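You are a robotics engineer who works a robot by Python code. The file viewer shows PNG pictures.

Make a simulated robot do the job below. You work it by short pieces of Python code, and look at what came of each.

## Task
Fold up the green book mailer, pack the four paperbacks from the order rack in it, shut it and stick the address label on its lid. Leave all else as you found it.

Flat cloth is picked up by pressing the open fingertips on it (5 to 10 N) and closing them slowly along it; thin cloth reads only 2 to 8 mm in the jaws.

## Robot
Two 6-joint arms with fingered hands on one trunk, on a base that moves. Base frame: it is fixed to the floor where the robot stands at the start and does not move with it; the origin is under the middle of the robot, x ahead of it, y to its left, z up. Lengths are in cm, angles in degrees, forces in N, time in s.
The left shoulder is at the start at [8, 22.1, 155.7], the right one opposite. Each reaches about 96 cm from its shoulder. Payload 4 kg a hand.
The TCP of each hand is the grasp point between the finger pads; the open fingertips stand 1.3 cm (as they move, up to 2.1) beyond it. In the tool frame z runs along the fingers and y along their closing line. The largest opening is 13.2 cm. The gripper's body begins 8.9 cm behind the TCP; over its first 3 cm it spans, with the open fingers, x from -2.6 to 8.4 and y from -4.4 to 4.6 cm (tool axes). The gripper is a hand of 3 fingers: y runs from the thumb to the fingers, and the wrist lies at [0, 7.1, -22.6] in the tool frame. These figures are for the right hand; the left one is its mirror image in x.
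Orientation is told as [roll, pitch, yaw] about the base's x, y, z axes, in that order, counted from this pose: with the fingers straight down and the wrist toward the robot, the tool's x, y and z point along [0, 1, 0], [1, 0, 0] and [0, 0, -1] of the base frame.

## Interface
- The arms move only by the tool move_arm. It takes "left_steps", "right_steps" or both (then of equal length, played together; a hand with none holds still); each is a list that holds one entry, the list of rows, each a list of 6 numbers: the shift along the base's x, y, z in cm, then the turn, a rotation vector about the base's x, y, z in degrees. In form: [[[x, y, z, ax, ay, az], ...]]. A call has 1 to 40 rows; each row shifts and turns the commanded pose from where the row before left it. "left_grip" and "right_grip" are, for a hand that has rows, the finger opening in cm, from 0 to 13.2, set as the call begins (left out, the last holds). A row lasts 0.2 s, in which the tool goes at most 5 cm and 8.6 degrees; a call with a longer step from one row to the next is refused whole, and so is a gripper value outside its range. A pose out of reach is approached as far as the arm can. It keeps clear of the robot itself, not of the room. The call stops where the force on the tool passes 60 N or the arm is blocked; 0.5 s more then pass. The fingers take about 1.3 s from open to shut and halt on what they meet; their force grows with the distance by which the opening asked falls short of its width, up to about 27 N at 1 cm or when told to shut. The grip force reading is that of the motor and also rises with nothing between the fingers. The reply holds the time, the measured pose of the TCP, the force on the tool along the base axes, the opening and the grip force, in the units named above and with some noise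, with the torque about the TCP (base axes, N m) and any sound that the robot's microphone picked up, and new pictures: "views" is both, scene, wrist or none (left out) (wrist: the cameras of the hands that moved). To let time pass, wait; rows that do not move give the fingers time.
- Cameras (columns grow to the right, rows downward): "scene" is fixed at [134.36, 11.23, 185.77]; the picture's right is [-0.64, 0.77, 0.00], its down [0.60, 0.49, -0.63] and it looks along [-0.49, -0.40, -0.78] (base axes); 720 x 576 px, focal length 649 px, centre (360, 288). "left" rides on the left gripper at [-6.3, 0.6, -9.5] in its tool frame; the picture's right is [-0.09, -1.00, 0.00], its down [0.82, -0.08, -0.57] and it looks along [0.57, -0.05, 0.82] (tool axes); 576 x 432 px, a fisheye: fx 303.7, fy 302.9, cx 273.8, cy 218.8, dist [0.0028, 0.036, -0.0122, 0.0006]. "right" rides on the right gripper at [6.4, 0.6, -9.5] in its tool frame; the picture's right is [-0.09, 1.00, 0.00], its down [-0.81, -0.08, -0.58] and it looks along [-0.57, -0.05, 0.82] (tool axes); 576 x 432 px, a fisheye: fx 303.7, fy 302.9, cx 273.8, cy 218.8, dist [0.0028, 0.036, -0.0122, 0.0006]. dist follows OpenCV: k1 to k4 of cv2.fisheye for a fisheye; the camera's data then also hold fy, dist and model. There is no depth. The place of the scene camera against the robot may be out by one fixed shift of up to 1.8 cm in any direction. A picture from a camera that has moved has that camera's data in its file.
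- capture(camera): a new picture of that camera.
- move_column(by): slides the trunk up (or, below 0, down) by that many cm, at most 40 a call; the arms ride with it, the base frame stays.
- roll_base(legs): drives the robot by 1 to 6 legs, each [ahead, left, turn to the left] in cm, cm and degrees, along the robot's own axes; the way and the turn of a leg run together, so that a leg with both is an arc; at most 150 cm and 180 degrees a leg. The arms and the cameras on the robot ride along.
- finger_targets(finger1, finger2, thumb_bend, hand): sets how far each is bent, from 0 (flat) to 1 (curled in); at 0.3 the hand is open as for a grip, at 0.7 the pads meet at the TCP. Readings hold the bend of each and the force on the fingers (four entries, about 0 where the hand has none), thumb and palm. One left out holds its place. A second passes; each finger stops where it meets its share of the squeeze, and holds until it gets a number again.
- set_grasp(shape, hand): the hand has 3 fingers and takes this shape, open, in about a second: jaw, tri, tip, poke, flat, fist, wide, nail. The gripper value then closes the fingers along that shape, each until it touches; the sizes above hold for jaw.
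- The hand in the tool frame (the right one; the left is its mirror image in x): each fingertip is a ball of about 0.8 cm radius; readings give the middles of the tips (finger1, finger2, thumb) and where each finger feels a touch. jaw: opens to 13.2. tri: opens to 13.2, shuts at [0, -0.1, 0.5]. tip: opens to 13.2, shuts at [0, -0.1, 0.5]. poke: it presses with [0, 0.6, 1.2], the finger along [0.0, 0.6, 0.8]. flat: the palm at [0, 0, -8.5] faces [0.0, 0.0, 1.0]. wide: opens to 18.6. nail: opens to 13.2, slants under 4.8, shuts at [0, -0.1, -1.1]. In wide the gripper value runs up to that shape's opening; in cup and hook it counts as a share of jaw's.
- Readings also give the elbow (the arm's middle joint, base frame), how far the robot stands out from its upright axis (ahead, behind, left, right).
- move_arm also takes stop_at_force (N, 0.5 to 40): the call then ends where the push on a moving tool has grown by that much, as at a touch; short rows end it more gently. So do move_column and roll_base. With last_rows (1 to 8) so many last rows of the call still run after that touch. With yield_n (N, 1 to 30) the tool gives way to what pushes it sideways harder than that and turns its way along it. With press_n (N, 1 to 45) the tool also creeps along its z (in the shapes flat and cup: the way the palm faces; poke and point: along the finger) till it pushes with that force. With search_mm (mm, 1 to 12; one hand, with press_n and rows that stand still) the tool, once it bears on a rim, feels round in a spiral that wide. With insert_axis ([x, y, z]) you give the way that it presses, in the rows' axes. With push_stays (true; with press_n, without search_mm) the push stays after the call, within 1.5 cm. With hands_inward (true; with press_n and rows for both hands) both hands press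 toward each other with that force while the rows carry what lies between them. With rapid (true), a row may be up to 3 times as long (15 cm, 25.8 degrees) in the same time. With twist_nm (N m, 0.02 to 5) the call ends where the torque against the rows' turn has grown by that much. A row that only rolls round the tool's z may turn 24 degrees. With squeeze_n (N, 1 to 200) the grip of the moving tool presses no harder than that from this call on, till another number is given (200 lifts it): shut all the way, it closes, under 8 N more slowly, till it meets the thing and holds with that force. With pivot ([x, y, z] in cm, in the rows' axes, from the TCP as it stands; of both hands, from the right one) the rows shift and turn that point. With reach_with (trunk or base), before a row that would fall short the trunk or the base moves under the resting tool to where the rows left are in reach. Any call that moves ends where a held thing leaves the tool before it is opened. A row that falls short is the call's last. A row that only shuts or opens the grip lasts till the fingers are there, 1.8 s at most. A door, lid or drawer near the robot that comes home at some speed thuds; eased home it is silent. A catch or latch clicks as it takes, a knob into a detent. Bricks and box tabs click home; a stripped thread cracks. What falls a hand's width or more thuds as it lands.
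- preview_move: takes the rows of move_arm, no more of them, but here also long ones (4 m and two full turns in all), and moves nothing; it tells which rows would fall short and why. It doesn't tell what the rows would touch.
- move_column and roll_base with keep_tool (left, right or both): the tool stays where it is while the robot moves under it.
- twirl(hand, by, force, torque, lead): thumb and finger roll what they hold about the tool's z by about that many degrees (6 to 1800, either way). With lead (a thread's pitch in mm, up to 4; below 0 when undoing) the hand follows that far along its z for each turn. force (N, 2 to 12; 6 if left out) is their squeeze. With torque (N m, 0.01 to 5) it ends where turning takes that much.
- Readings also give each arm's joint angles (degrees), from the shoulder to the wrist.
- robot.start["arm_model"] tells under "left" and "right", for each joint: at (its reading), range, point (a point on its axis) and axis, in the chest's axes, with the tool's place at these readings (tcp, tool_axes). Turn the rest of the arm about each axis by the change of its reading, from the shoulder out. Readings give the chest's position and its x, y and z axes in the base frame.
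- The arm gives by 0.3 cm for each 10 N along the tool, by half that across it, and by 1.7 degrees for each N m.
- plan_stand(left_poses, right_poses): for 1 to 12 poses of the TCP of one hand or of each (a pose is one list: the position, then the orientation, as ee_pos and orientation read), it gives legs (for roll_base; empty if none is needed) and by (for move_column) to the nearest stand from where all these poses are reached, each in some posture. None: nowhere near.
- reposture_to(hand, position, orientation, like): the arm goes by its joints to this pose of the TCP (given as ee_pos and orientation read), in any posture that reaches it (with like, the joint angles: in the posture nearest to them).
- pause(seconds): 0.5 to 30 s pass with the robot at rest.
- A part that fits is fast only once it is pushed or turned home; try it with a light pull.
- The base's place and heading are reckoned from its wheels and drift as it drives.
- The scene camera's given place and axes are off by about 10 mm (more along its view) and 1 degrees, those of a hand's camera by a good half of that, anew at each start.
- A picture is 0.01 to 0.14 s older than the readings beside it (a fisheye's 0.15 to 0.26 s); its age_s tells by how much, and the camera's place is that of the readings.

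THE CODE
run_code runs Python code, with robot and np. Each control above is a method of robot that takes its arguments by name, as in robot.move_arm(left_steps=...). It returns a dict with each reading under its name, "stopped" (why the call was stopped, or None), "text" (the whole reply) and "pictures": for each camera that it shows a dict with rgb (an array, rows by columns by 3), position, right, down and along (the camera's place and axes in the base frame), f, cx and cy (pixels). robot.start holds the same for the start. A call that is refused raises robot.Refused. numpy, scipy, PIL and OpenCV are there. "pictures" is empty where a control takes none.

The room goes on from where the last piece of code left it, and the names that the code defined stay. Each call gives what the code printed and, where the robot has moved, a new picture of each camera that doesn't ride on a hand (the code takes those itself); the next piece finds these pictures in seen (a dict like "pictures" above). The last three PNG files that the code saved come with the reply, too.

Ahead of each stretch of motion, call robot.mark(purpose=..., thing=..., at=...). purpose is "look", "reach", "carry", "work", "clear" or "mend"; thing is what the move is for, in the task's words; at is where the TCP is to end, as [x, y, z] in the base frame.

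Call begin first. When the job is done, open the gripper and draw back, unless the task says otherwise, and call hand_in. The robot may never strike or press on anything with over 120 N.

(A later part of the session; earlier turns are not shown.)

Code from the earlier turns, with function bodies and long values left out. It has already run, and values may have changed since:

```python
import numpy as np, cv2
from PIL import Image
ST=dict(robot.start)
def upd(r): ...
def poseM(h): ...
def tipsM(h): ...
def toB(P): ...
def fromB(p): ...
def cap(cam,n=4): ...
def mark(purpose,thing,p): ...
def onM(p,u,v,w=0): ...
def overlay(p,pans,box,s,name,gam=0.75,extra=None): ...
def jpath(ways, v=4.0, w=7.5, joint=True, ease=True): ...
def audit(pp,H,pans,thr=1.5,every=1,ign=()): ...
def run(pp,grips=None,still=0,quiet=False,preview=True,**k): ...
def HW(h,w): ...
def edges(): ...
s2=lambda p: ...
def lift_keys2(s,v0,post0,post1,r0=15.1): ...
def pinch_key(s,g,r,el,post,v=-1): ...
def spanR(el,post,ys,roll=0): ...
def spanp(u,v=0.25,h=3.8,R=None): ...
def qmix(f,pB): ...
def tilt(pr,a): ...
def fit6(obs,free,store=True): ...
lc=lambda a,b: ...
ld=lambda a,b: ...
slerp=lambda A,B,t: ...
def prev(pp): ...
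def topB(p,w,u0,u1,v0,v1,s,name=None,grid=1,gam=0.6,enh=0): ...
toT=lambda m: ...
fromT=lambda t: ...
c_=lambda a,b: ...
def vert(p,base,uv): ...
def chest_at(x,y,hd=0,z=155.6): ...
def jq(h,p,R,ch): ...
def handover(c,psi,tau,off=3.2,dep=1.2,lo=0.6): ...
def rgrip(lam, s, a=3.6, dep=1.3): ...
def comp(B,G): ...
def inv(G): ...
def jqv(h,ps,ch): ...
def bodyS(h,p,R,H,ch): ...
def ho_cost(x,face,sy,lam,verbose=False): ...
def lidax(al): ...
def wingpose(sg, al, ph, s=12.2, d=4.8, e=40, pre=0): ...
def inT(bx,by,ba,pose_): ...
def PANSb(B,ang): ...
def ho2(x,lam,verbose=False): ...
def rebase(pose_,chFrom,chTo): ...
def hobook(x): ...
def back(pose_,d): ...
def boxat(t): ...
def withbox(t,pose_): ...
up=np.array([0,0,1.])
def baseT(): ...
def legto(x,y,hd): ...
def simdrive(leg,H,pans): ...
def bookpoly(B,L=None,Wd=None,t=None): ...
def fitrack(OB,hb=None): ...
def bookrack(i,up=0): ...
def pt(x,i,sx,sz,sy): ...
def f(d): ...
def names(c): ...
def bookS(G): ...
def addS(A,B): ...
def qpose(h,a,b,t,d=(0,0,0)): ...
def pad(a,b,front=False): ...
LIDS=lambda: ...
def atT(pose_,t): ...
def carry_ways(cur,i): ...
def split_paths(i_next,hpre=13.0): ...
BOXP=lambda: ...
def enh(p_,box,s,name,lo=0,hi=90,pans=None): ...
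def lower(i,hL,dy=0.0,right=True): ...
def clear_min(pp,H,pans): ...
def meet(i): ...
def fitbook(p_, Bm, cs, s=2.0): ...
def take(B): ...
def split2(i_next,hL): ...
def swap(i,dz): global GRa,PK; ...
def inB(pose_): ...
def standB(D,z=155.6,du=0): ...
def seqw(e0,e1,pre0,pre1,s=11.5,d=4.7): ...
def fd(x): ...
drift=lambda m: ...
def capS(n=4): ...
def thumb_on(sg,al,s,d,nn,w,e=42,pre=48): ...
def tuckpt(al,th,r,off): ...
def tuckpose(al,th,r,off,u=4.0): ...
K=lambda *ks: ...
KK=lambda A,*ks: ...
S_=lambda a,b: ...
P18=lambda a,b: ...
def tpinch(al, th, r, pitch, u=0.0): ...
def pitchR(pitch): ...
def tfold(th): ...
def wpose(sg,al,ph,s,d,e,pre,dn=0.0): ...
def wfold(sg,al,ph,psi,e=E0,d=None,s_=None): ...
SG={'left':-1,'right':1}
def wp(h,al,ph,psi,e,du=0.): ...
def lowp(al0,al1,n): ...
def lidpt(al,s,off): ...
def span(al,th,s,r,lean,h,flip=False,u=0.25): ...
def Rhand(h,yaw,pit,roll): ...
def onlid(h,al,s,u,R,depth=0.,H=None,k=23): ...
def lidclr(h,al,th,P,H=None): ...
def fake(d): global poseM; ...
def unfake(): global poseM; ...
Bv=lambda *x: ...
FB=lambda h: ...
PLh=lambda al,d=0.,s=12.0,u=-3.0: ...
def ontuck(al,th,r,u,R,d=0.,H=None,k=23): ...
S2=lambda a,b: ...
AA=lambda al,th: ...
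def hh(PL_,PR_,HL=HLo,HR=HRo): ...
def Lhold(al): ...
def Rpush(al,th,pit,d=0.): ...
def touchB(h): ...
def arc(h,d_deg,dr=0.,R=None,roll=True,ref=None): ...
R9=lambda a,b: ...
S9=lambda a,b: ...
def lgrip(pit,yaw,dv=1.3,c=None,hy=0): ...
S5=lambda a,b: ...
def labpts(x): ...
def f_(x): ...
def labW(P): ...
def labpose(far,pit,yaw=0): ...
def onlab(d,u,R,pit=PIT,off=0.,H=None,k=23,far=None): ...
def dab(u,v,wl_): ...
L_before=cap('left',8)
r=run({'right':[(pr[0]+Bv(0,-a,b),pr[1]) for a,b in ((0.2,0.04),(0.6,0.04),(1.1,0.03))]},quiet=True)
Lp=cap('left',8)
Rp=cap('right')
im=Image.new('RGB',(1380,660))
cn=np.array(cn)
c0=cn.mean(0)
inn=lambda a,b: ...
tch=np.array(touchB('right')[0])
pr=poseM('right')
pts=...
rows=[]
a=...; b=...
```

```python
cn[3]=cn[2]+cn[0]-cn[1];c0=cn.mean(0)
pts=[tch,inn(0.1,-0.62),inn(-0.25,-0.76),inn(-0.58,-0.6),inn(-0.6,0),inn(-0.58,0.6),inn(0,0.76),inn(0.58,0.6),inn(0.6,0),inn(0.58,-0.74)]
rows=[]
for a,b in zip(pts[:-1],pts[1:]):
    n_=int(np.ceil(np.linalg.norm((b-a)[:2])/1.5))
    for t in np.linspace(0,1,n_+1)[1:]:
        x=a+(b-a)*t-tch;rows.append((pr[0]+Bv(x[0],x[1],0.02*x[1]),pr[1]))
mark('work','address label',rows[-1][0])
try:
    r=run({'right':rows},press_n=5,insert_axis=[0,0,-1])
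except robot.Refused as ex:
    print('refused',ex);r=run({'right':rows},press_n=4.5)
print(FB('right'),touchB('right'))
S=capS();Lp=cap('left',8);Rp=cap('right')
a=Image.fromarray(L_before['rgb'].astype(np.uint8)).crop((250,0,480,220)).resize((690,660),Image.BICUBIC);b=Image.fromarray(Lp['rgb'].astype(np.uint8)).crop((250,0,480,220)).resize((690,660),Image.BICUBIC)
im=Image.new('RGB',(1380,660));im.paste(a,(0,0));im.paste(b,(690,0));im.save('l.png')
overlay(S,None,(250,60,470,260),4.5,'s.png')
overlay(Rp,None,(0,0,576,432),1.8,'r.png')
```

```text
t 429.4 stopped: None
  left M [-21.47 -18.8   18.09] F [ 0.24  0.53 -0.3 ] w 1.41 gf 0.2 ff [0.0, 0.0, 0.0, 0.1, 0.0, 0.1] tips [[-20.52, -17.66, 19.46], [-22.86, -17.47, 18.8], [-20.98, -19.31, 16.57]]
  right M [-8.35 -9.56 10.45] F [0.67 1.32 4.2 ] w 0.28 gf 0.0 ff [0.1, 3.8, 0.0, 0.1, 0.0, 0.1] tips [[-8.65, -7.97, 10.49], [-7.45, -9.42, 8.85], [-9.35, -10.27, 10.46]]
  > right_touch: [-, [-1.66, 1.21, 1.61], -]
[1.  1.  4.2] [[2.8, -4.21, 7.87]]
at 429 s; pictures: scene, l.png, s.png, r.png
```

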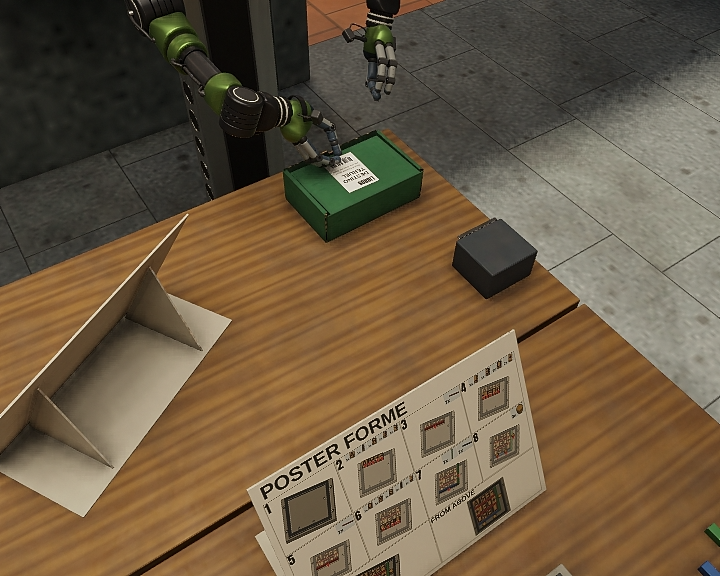

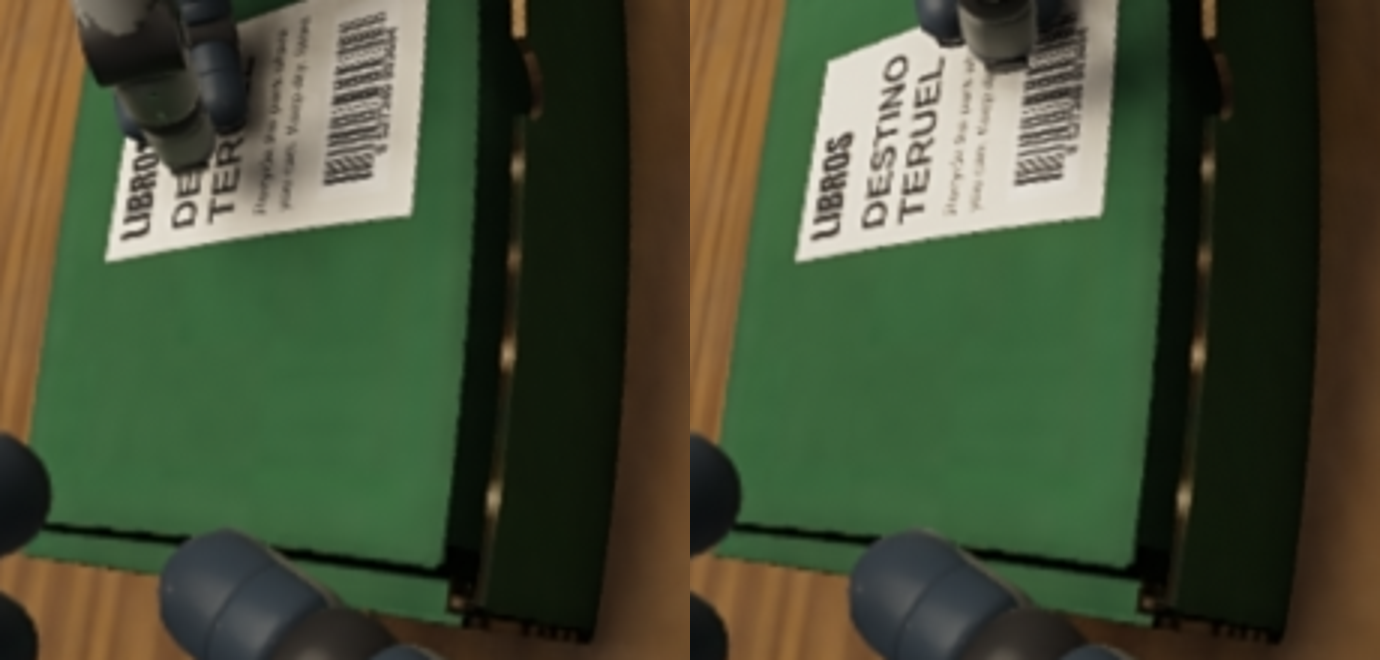

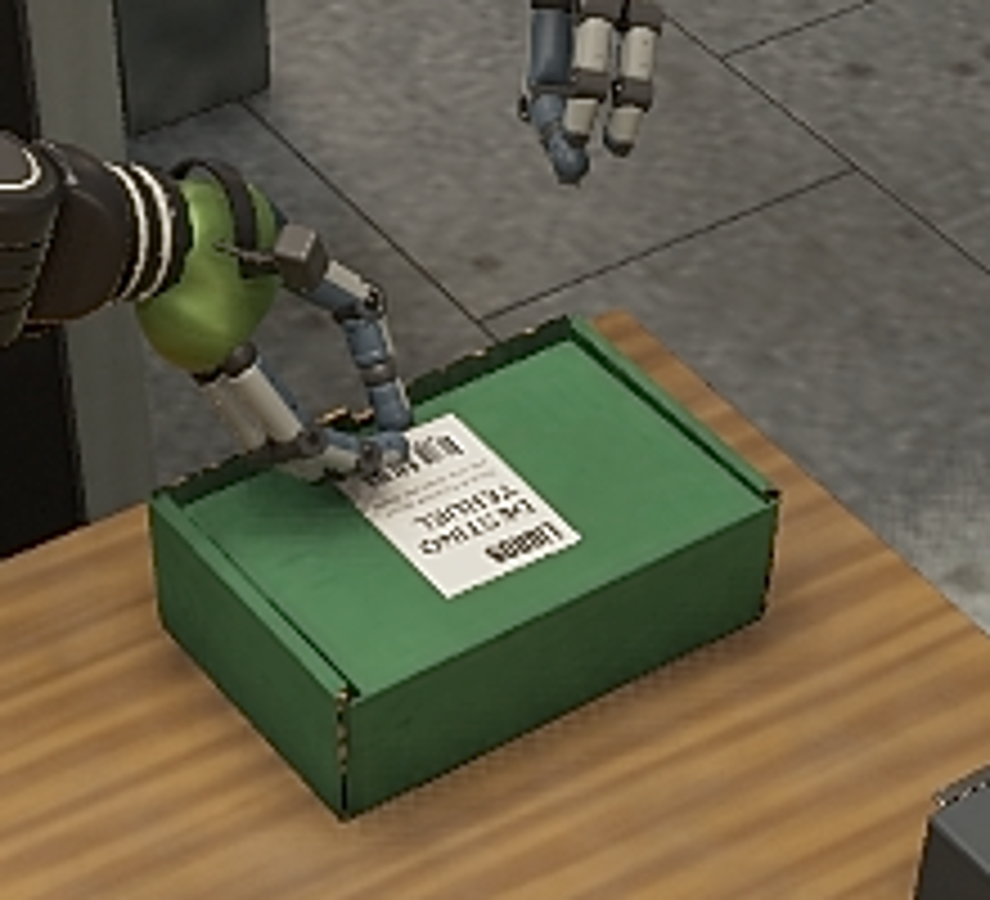

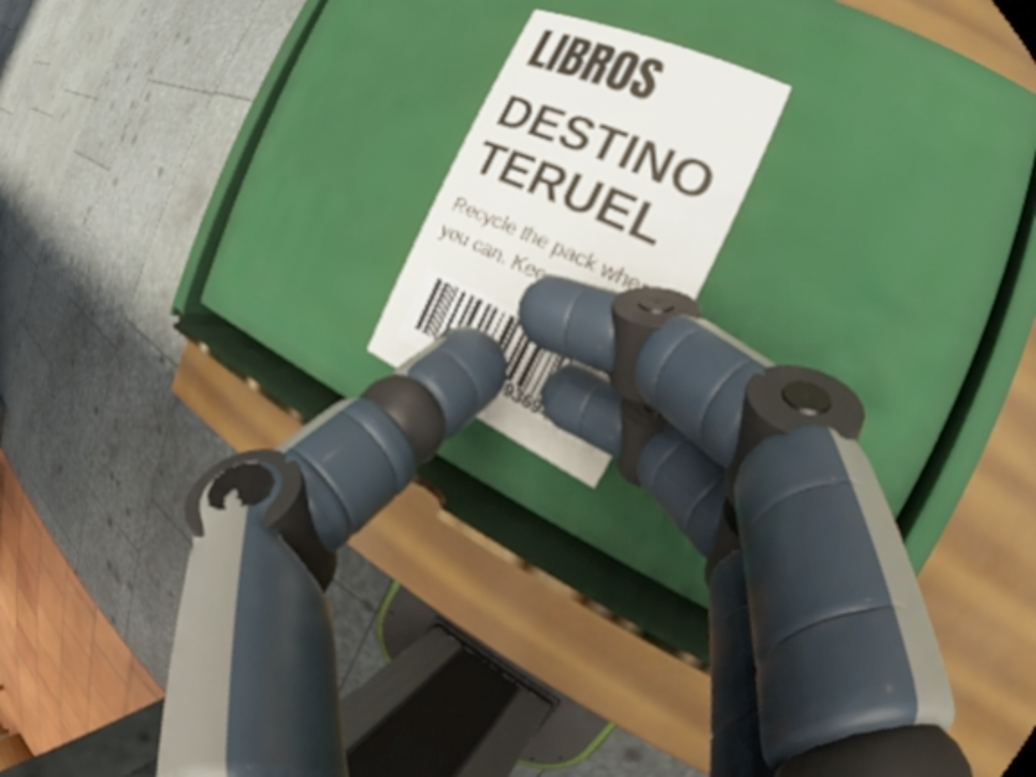

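```python
pr=poseM('right');pl=poseM('left')
a=(pr[0]+Bv(1.0,-0.3,3.2),pr[1]);Rr=inB(((0,0,0),Rhand('right',48,42,-15)))[1]
er=(fromB((17,-6,24)),Rr);el=(fromB((-19,-8,25)),inB(((0,0,0),Rhand('left',38,34,55)))[1])
fake({'right':a});pz=jpath({'right':[er],'left':[el]},v=3.5,w=7);unfake()
first={'right':[(pr[0]+Bv(0,0,1.0),pr[1]),a]}
t_=prev({'right':first['right']+pz['right'],'left':[pl,pl]+pz['left']});print(t_)
audit(pz,{h:HW(h,10.0) for h in SG},BOXP(),thr=2.0)
if 'every row' in t_:
    mark('clear','mailer',er[0])
    run(first,quiet=True);r=run(pz,{'left':10,'right':10})
    r=upd(robot.pause(seconds=2))
    S=capS(8);Lp=cap('left');Rp=cap('right')
    overlay(S,None,(250,60,470,260),4.5,'s.png')
    overlay(Lp,None,(0,0,576,432),1.8,'l.png')
    overlay(Rp,None,(0,0,576,432),1.8,'r.png')
```

```text
left hand would fall short: row 8 (row 8: joint 5 at its end (1 is at the shoulder); short by 0.5 cm and 1.0 degrees; no clear posture reaches the last pose from here; it does with the base 7.1 cm ahead and 7.1 to the left; it does with the tool turned by [1.0, 11.0, 10.0] degrees about the base axes; with reach_with the robot looks for a place from which the rows are in reach)
right 6 rows ok True qmin [  -0.   -3.   94.   68. -117.   46.] qmax [ 20.  -2. 109.  72. -94.  52.]
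left 6 rows ok True qmin [   6.  -23.  122.   25. -117.  -20.] qmax [ 20. -13. 127.  33. -89. -17.]
at 429 s; pictures: scene
```

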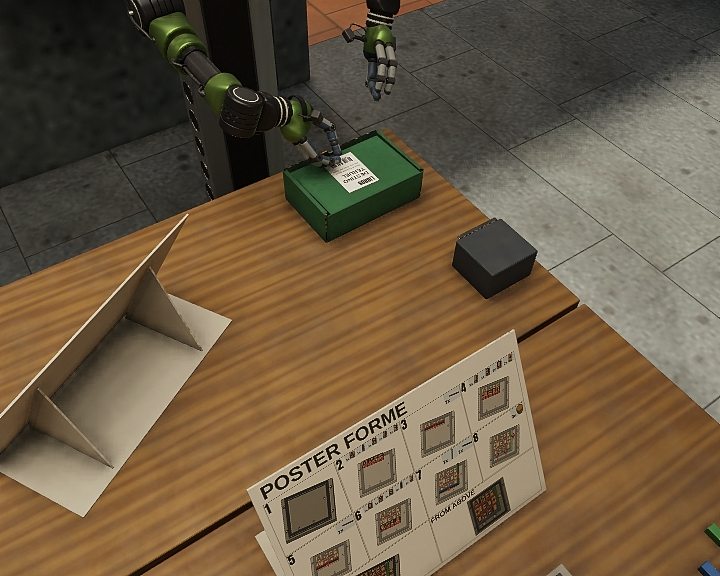

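```python
er=(fromB((18,-6,25)),inB(((0,0,0),Rhand('right',36,40,-15)))[1]);el=(fromB((-20,-8,25)),inB(((0,0,0),Rhand('left',24,27,60)))[1])
fake({'right':a});pz=jpath({'right':[er],'left':[el]},v=3.5,w=7);unfake()
t_=prev({'right':first['right']+pz['right'],'left':[pl,pl]+pz['left']});print(t_)
audit(pz,{h:HW(h,10.0) for h in SG},BOXP(),thr=2.0)
if 'every row' in t_:
    mark('clear','mailer',er[0])
    run(first,quiet=True);r=run(pz,{'left':10,'right':10})
    r=upd(robot.pause(seconds=2))
    S=capS(8);Lp=cap('left');Rp=cap('right')
    overlay(S,None,(250,60,470,260),4.5,'s.png')
    overlay(Lp,None,(0,0,576,432),1.8,'l.png')
    overlay(Rp,None,(0,0,576,432),1.8,'r.png')
```

```text
every row is in reach
right 7 rows ok True qmin [  -1.   -8.   95.   68. -107.   49.] qmax [ 22.  -2. 115.  72. -93.  53.]
left 7 rows ok True qmin [   6.  -24.  123.   25. -100.  -20.] qmax [ 20. -22. 131.  32. -87. -14.]
t 432.1 stopped: None
  left M [-28.31 -20.06  25.12] F [ 0.25 -0.19  0.7 ] w 10.08 gf 0.0 ff [0.1, 0.0, 0.0, 0.0, 0.0, 0.0] tips [[-29.79, -16.82, 29.93], [-32.0, -17.08, 28.77], [-25.51, -22.33, 20.27]]
  right M [ 7.33 -6.51 25.18] F [ 0.56 -0.46 -0.3 ] w 9.98 gf 0.1 ff [0.0, 0.0, 0.0, 0.1, 0.0, 0.0] tips [[10.68, -1.58, 24.63], [11.5, -3.03, 22.81], [2.95, -10.39, 26.1]]
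at 434 s; pictures: scene, s.png, l.png, r.png
```

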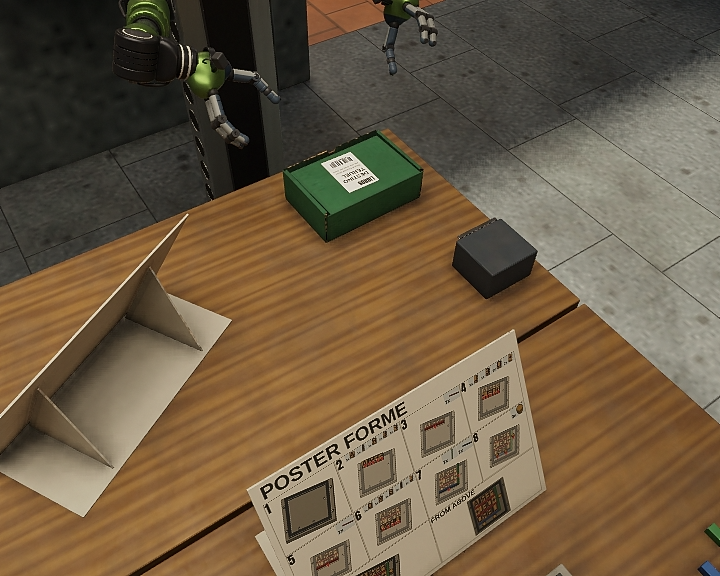

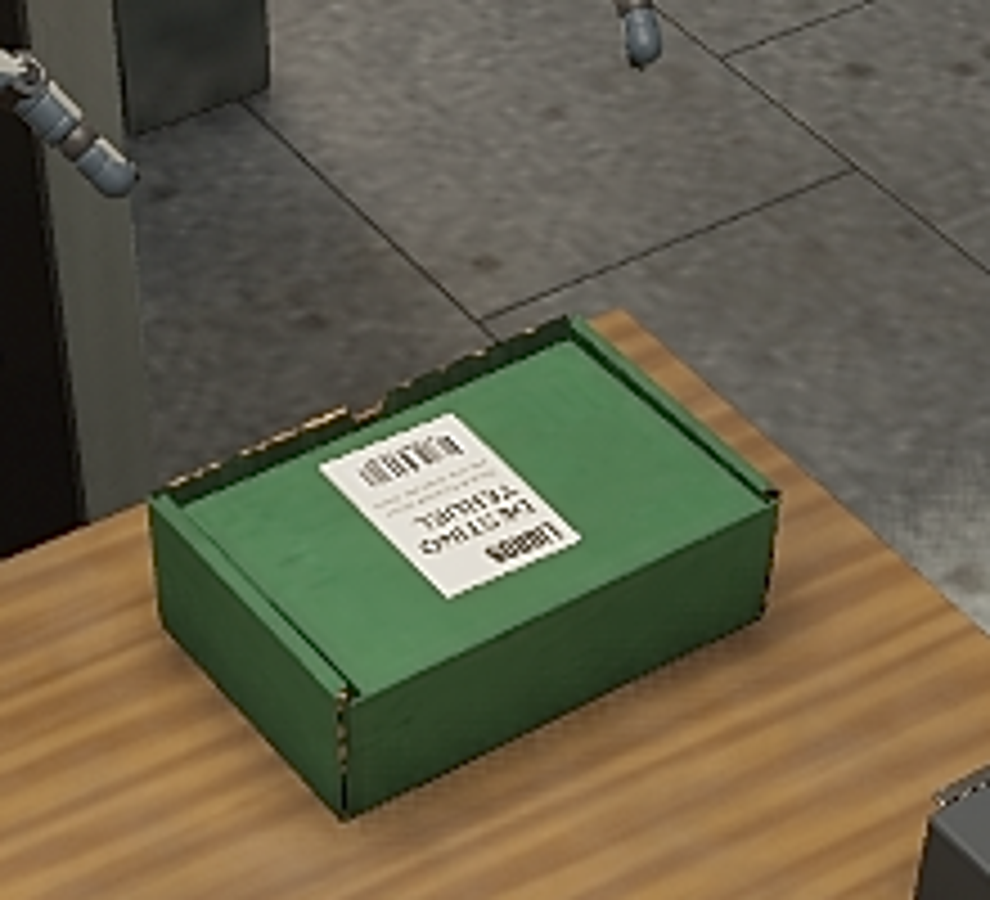

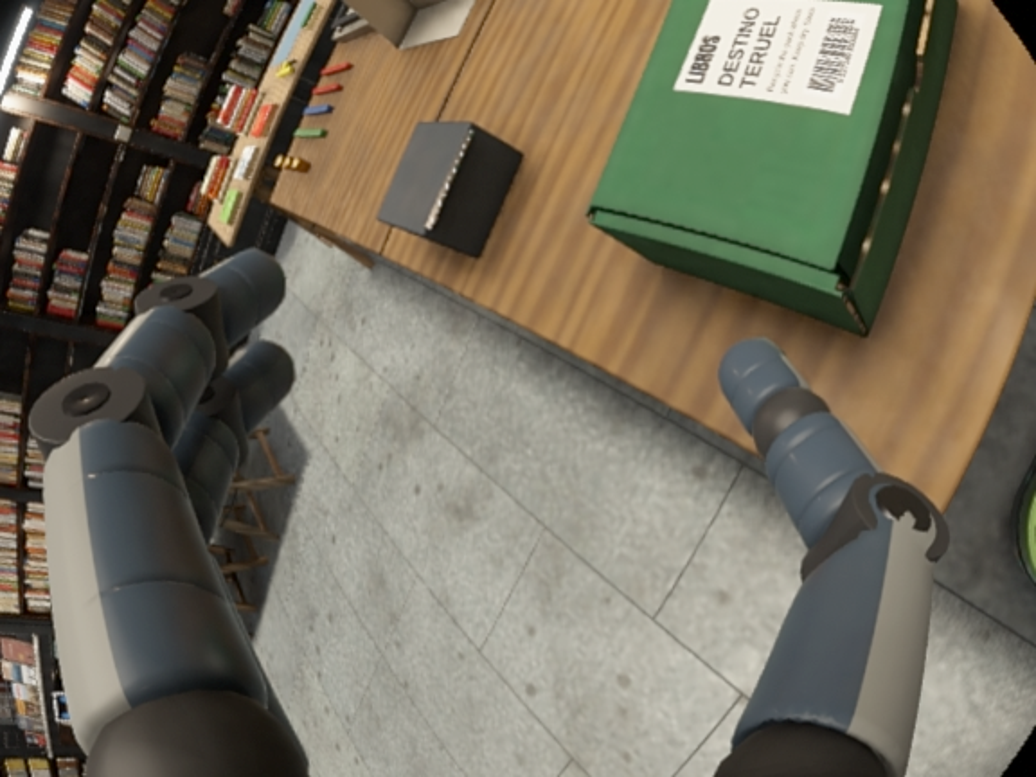

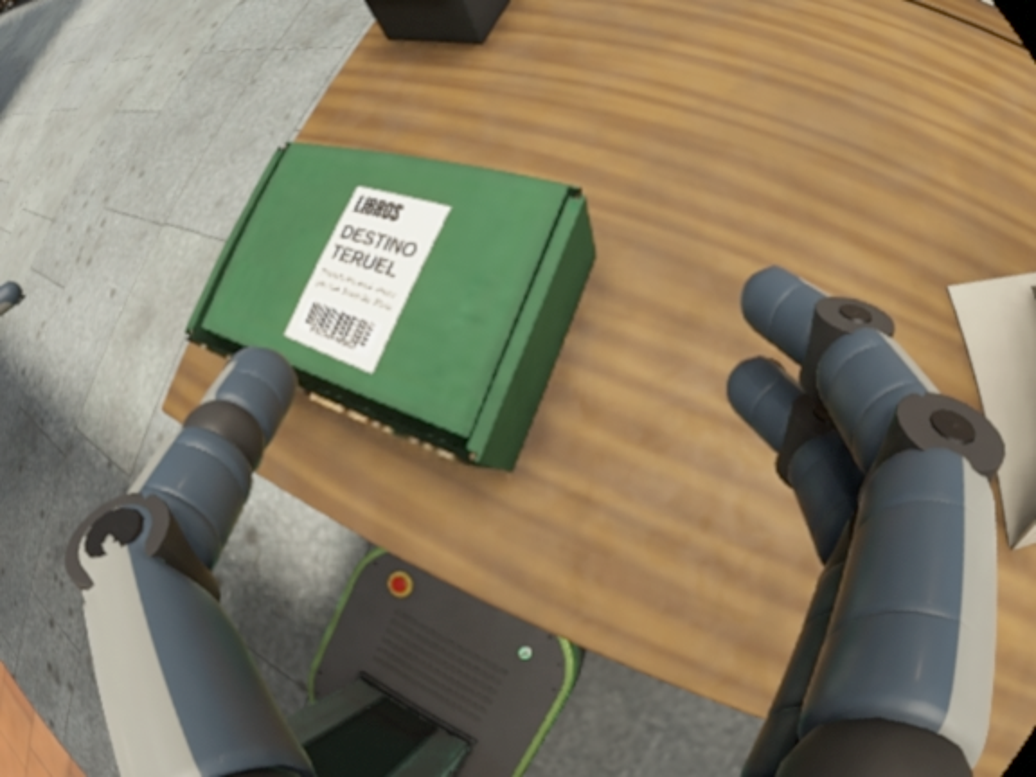

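```python
a=np.array(robot.start['pictures']['scene']['rgb']).astype(np.uint8);b=S['rgb'].astype(np.uint8)
Image.fromarray(np.concatenate([a,b],1)).save('cmp.png')
Image.fromarray(((a.astype(float)+b)/2).astype(np.uint8)).resize((1080,864),Image.BICUBIC).save('mix.png')
```

```text
at 434 s; pictures: cmp.png, mix.png
```

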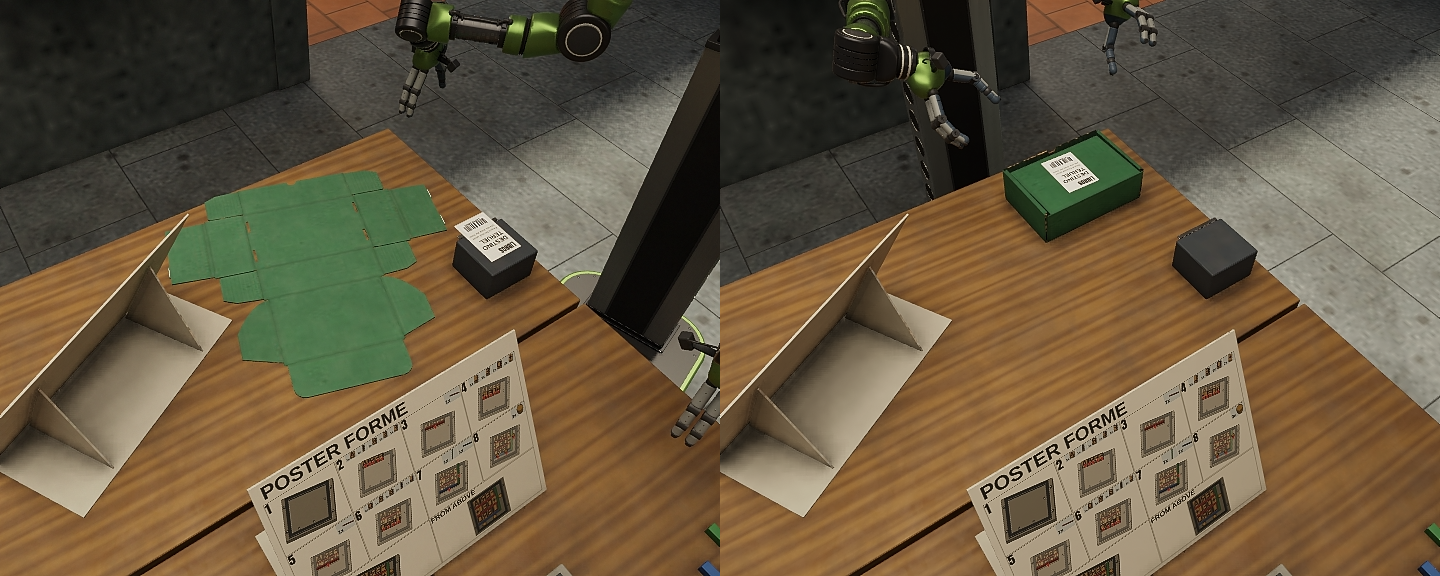

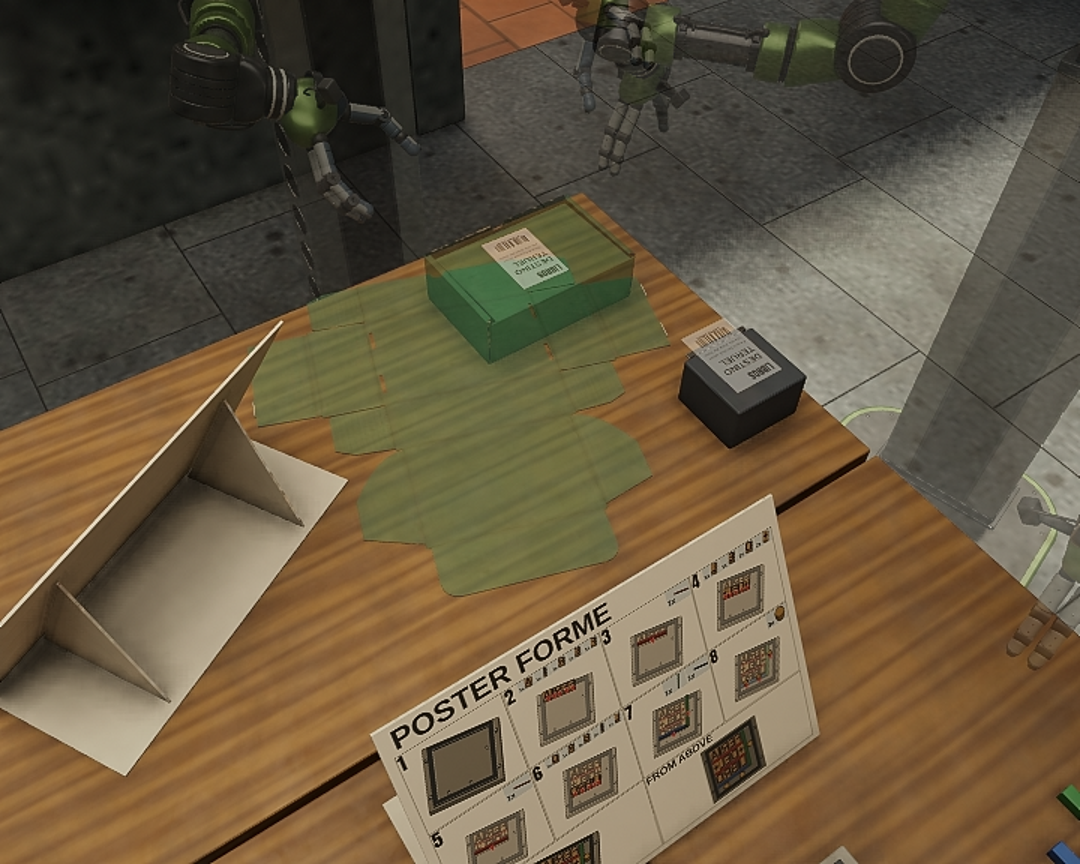

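Request:
hand_in()

```text
Handed in.
```

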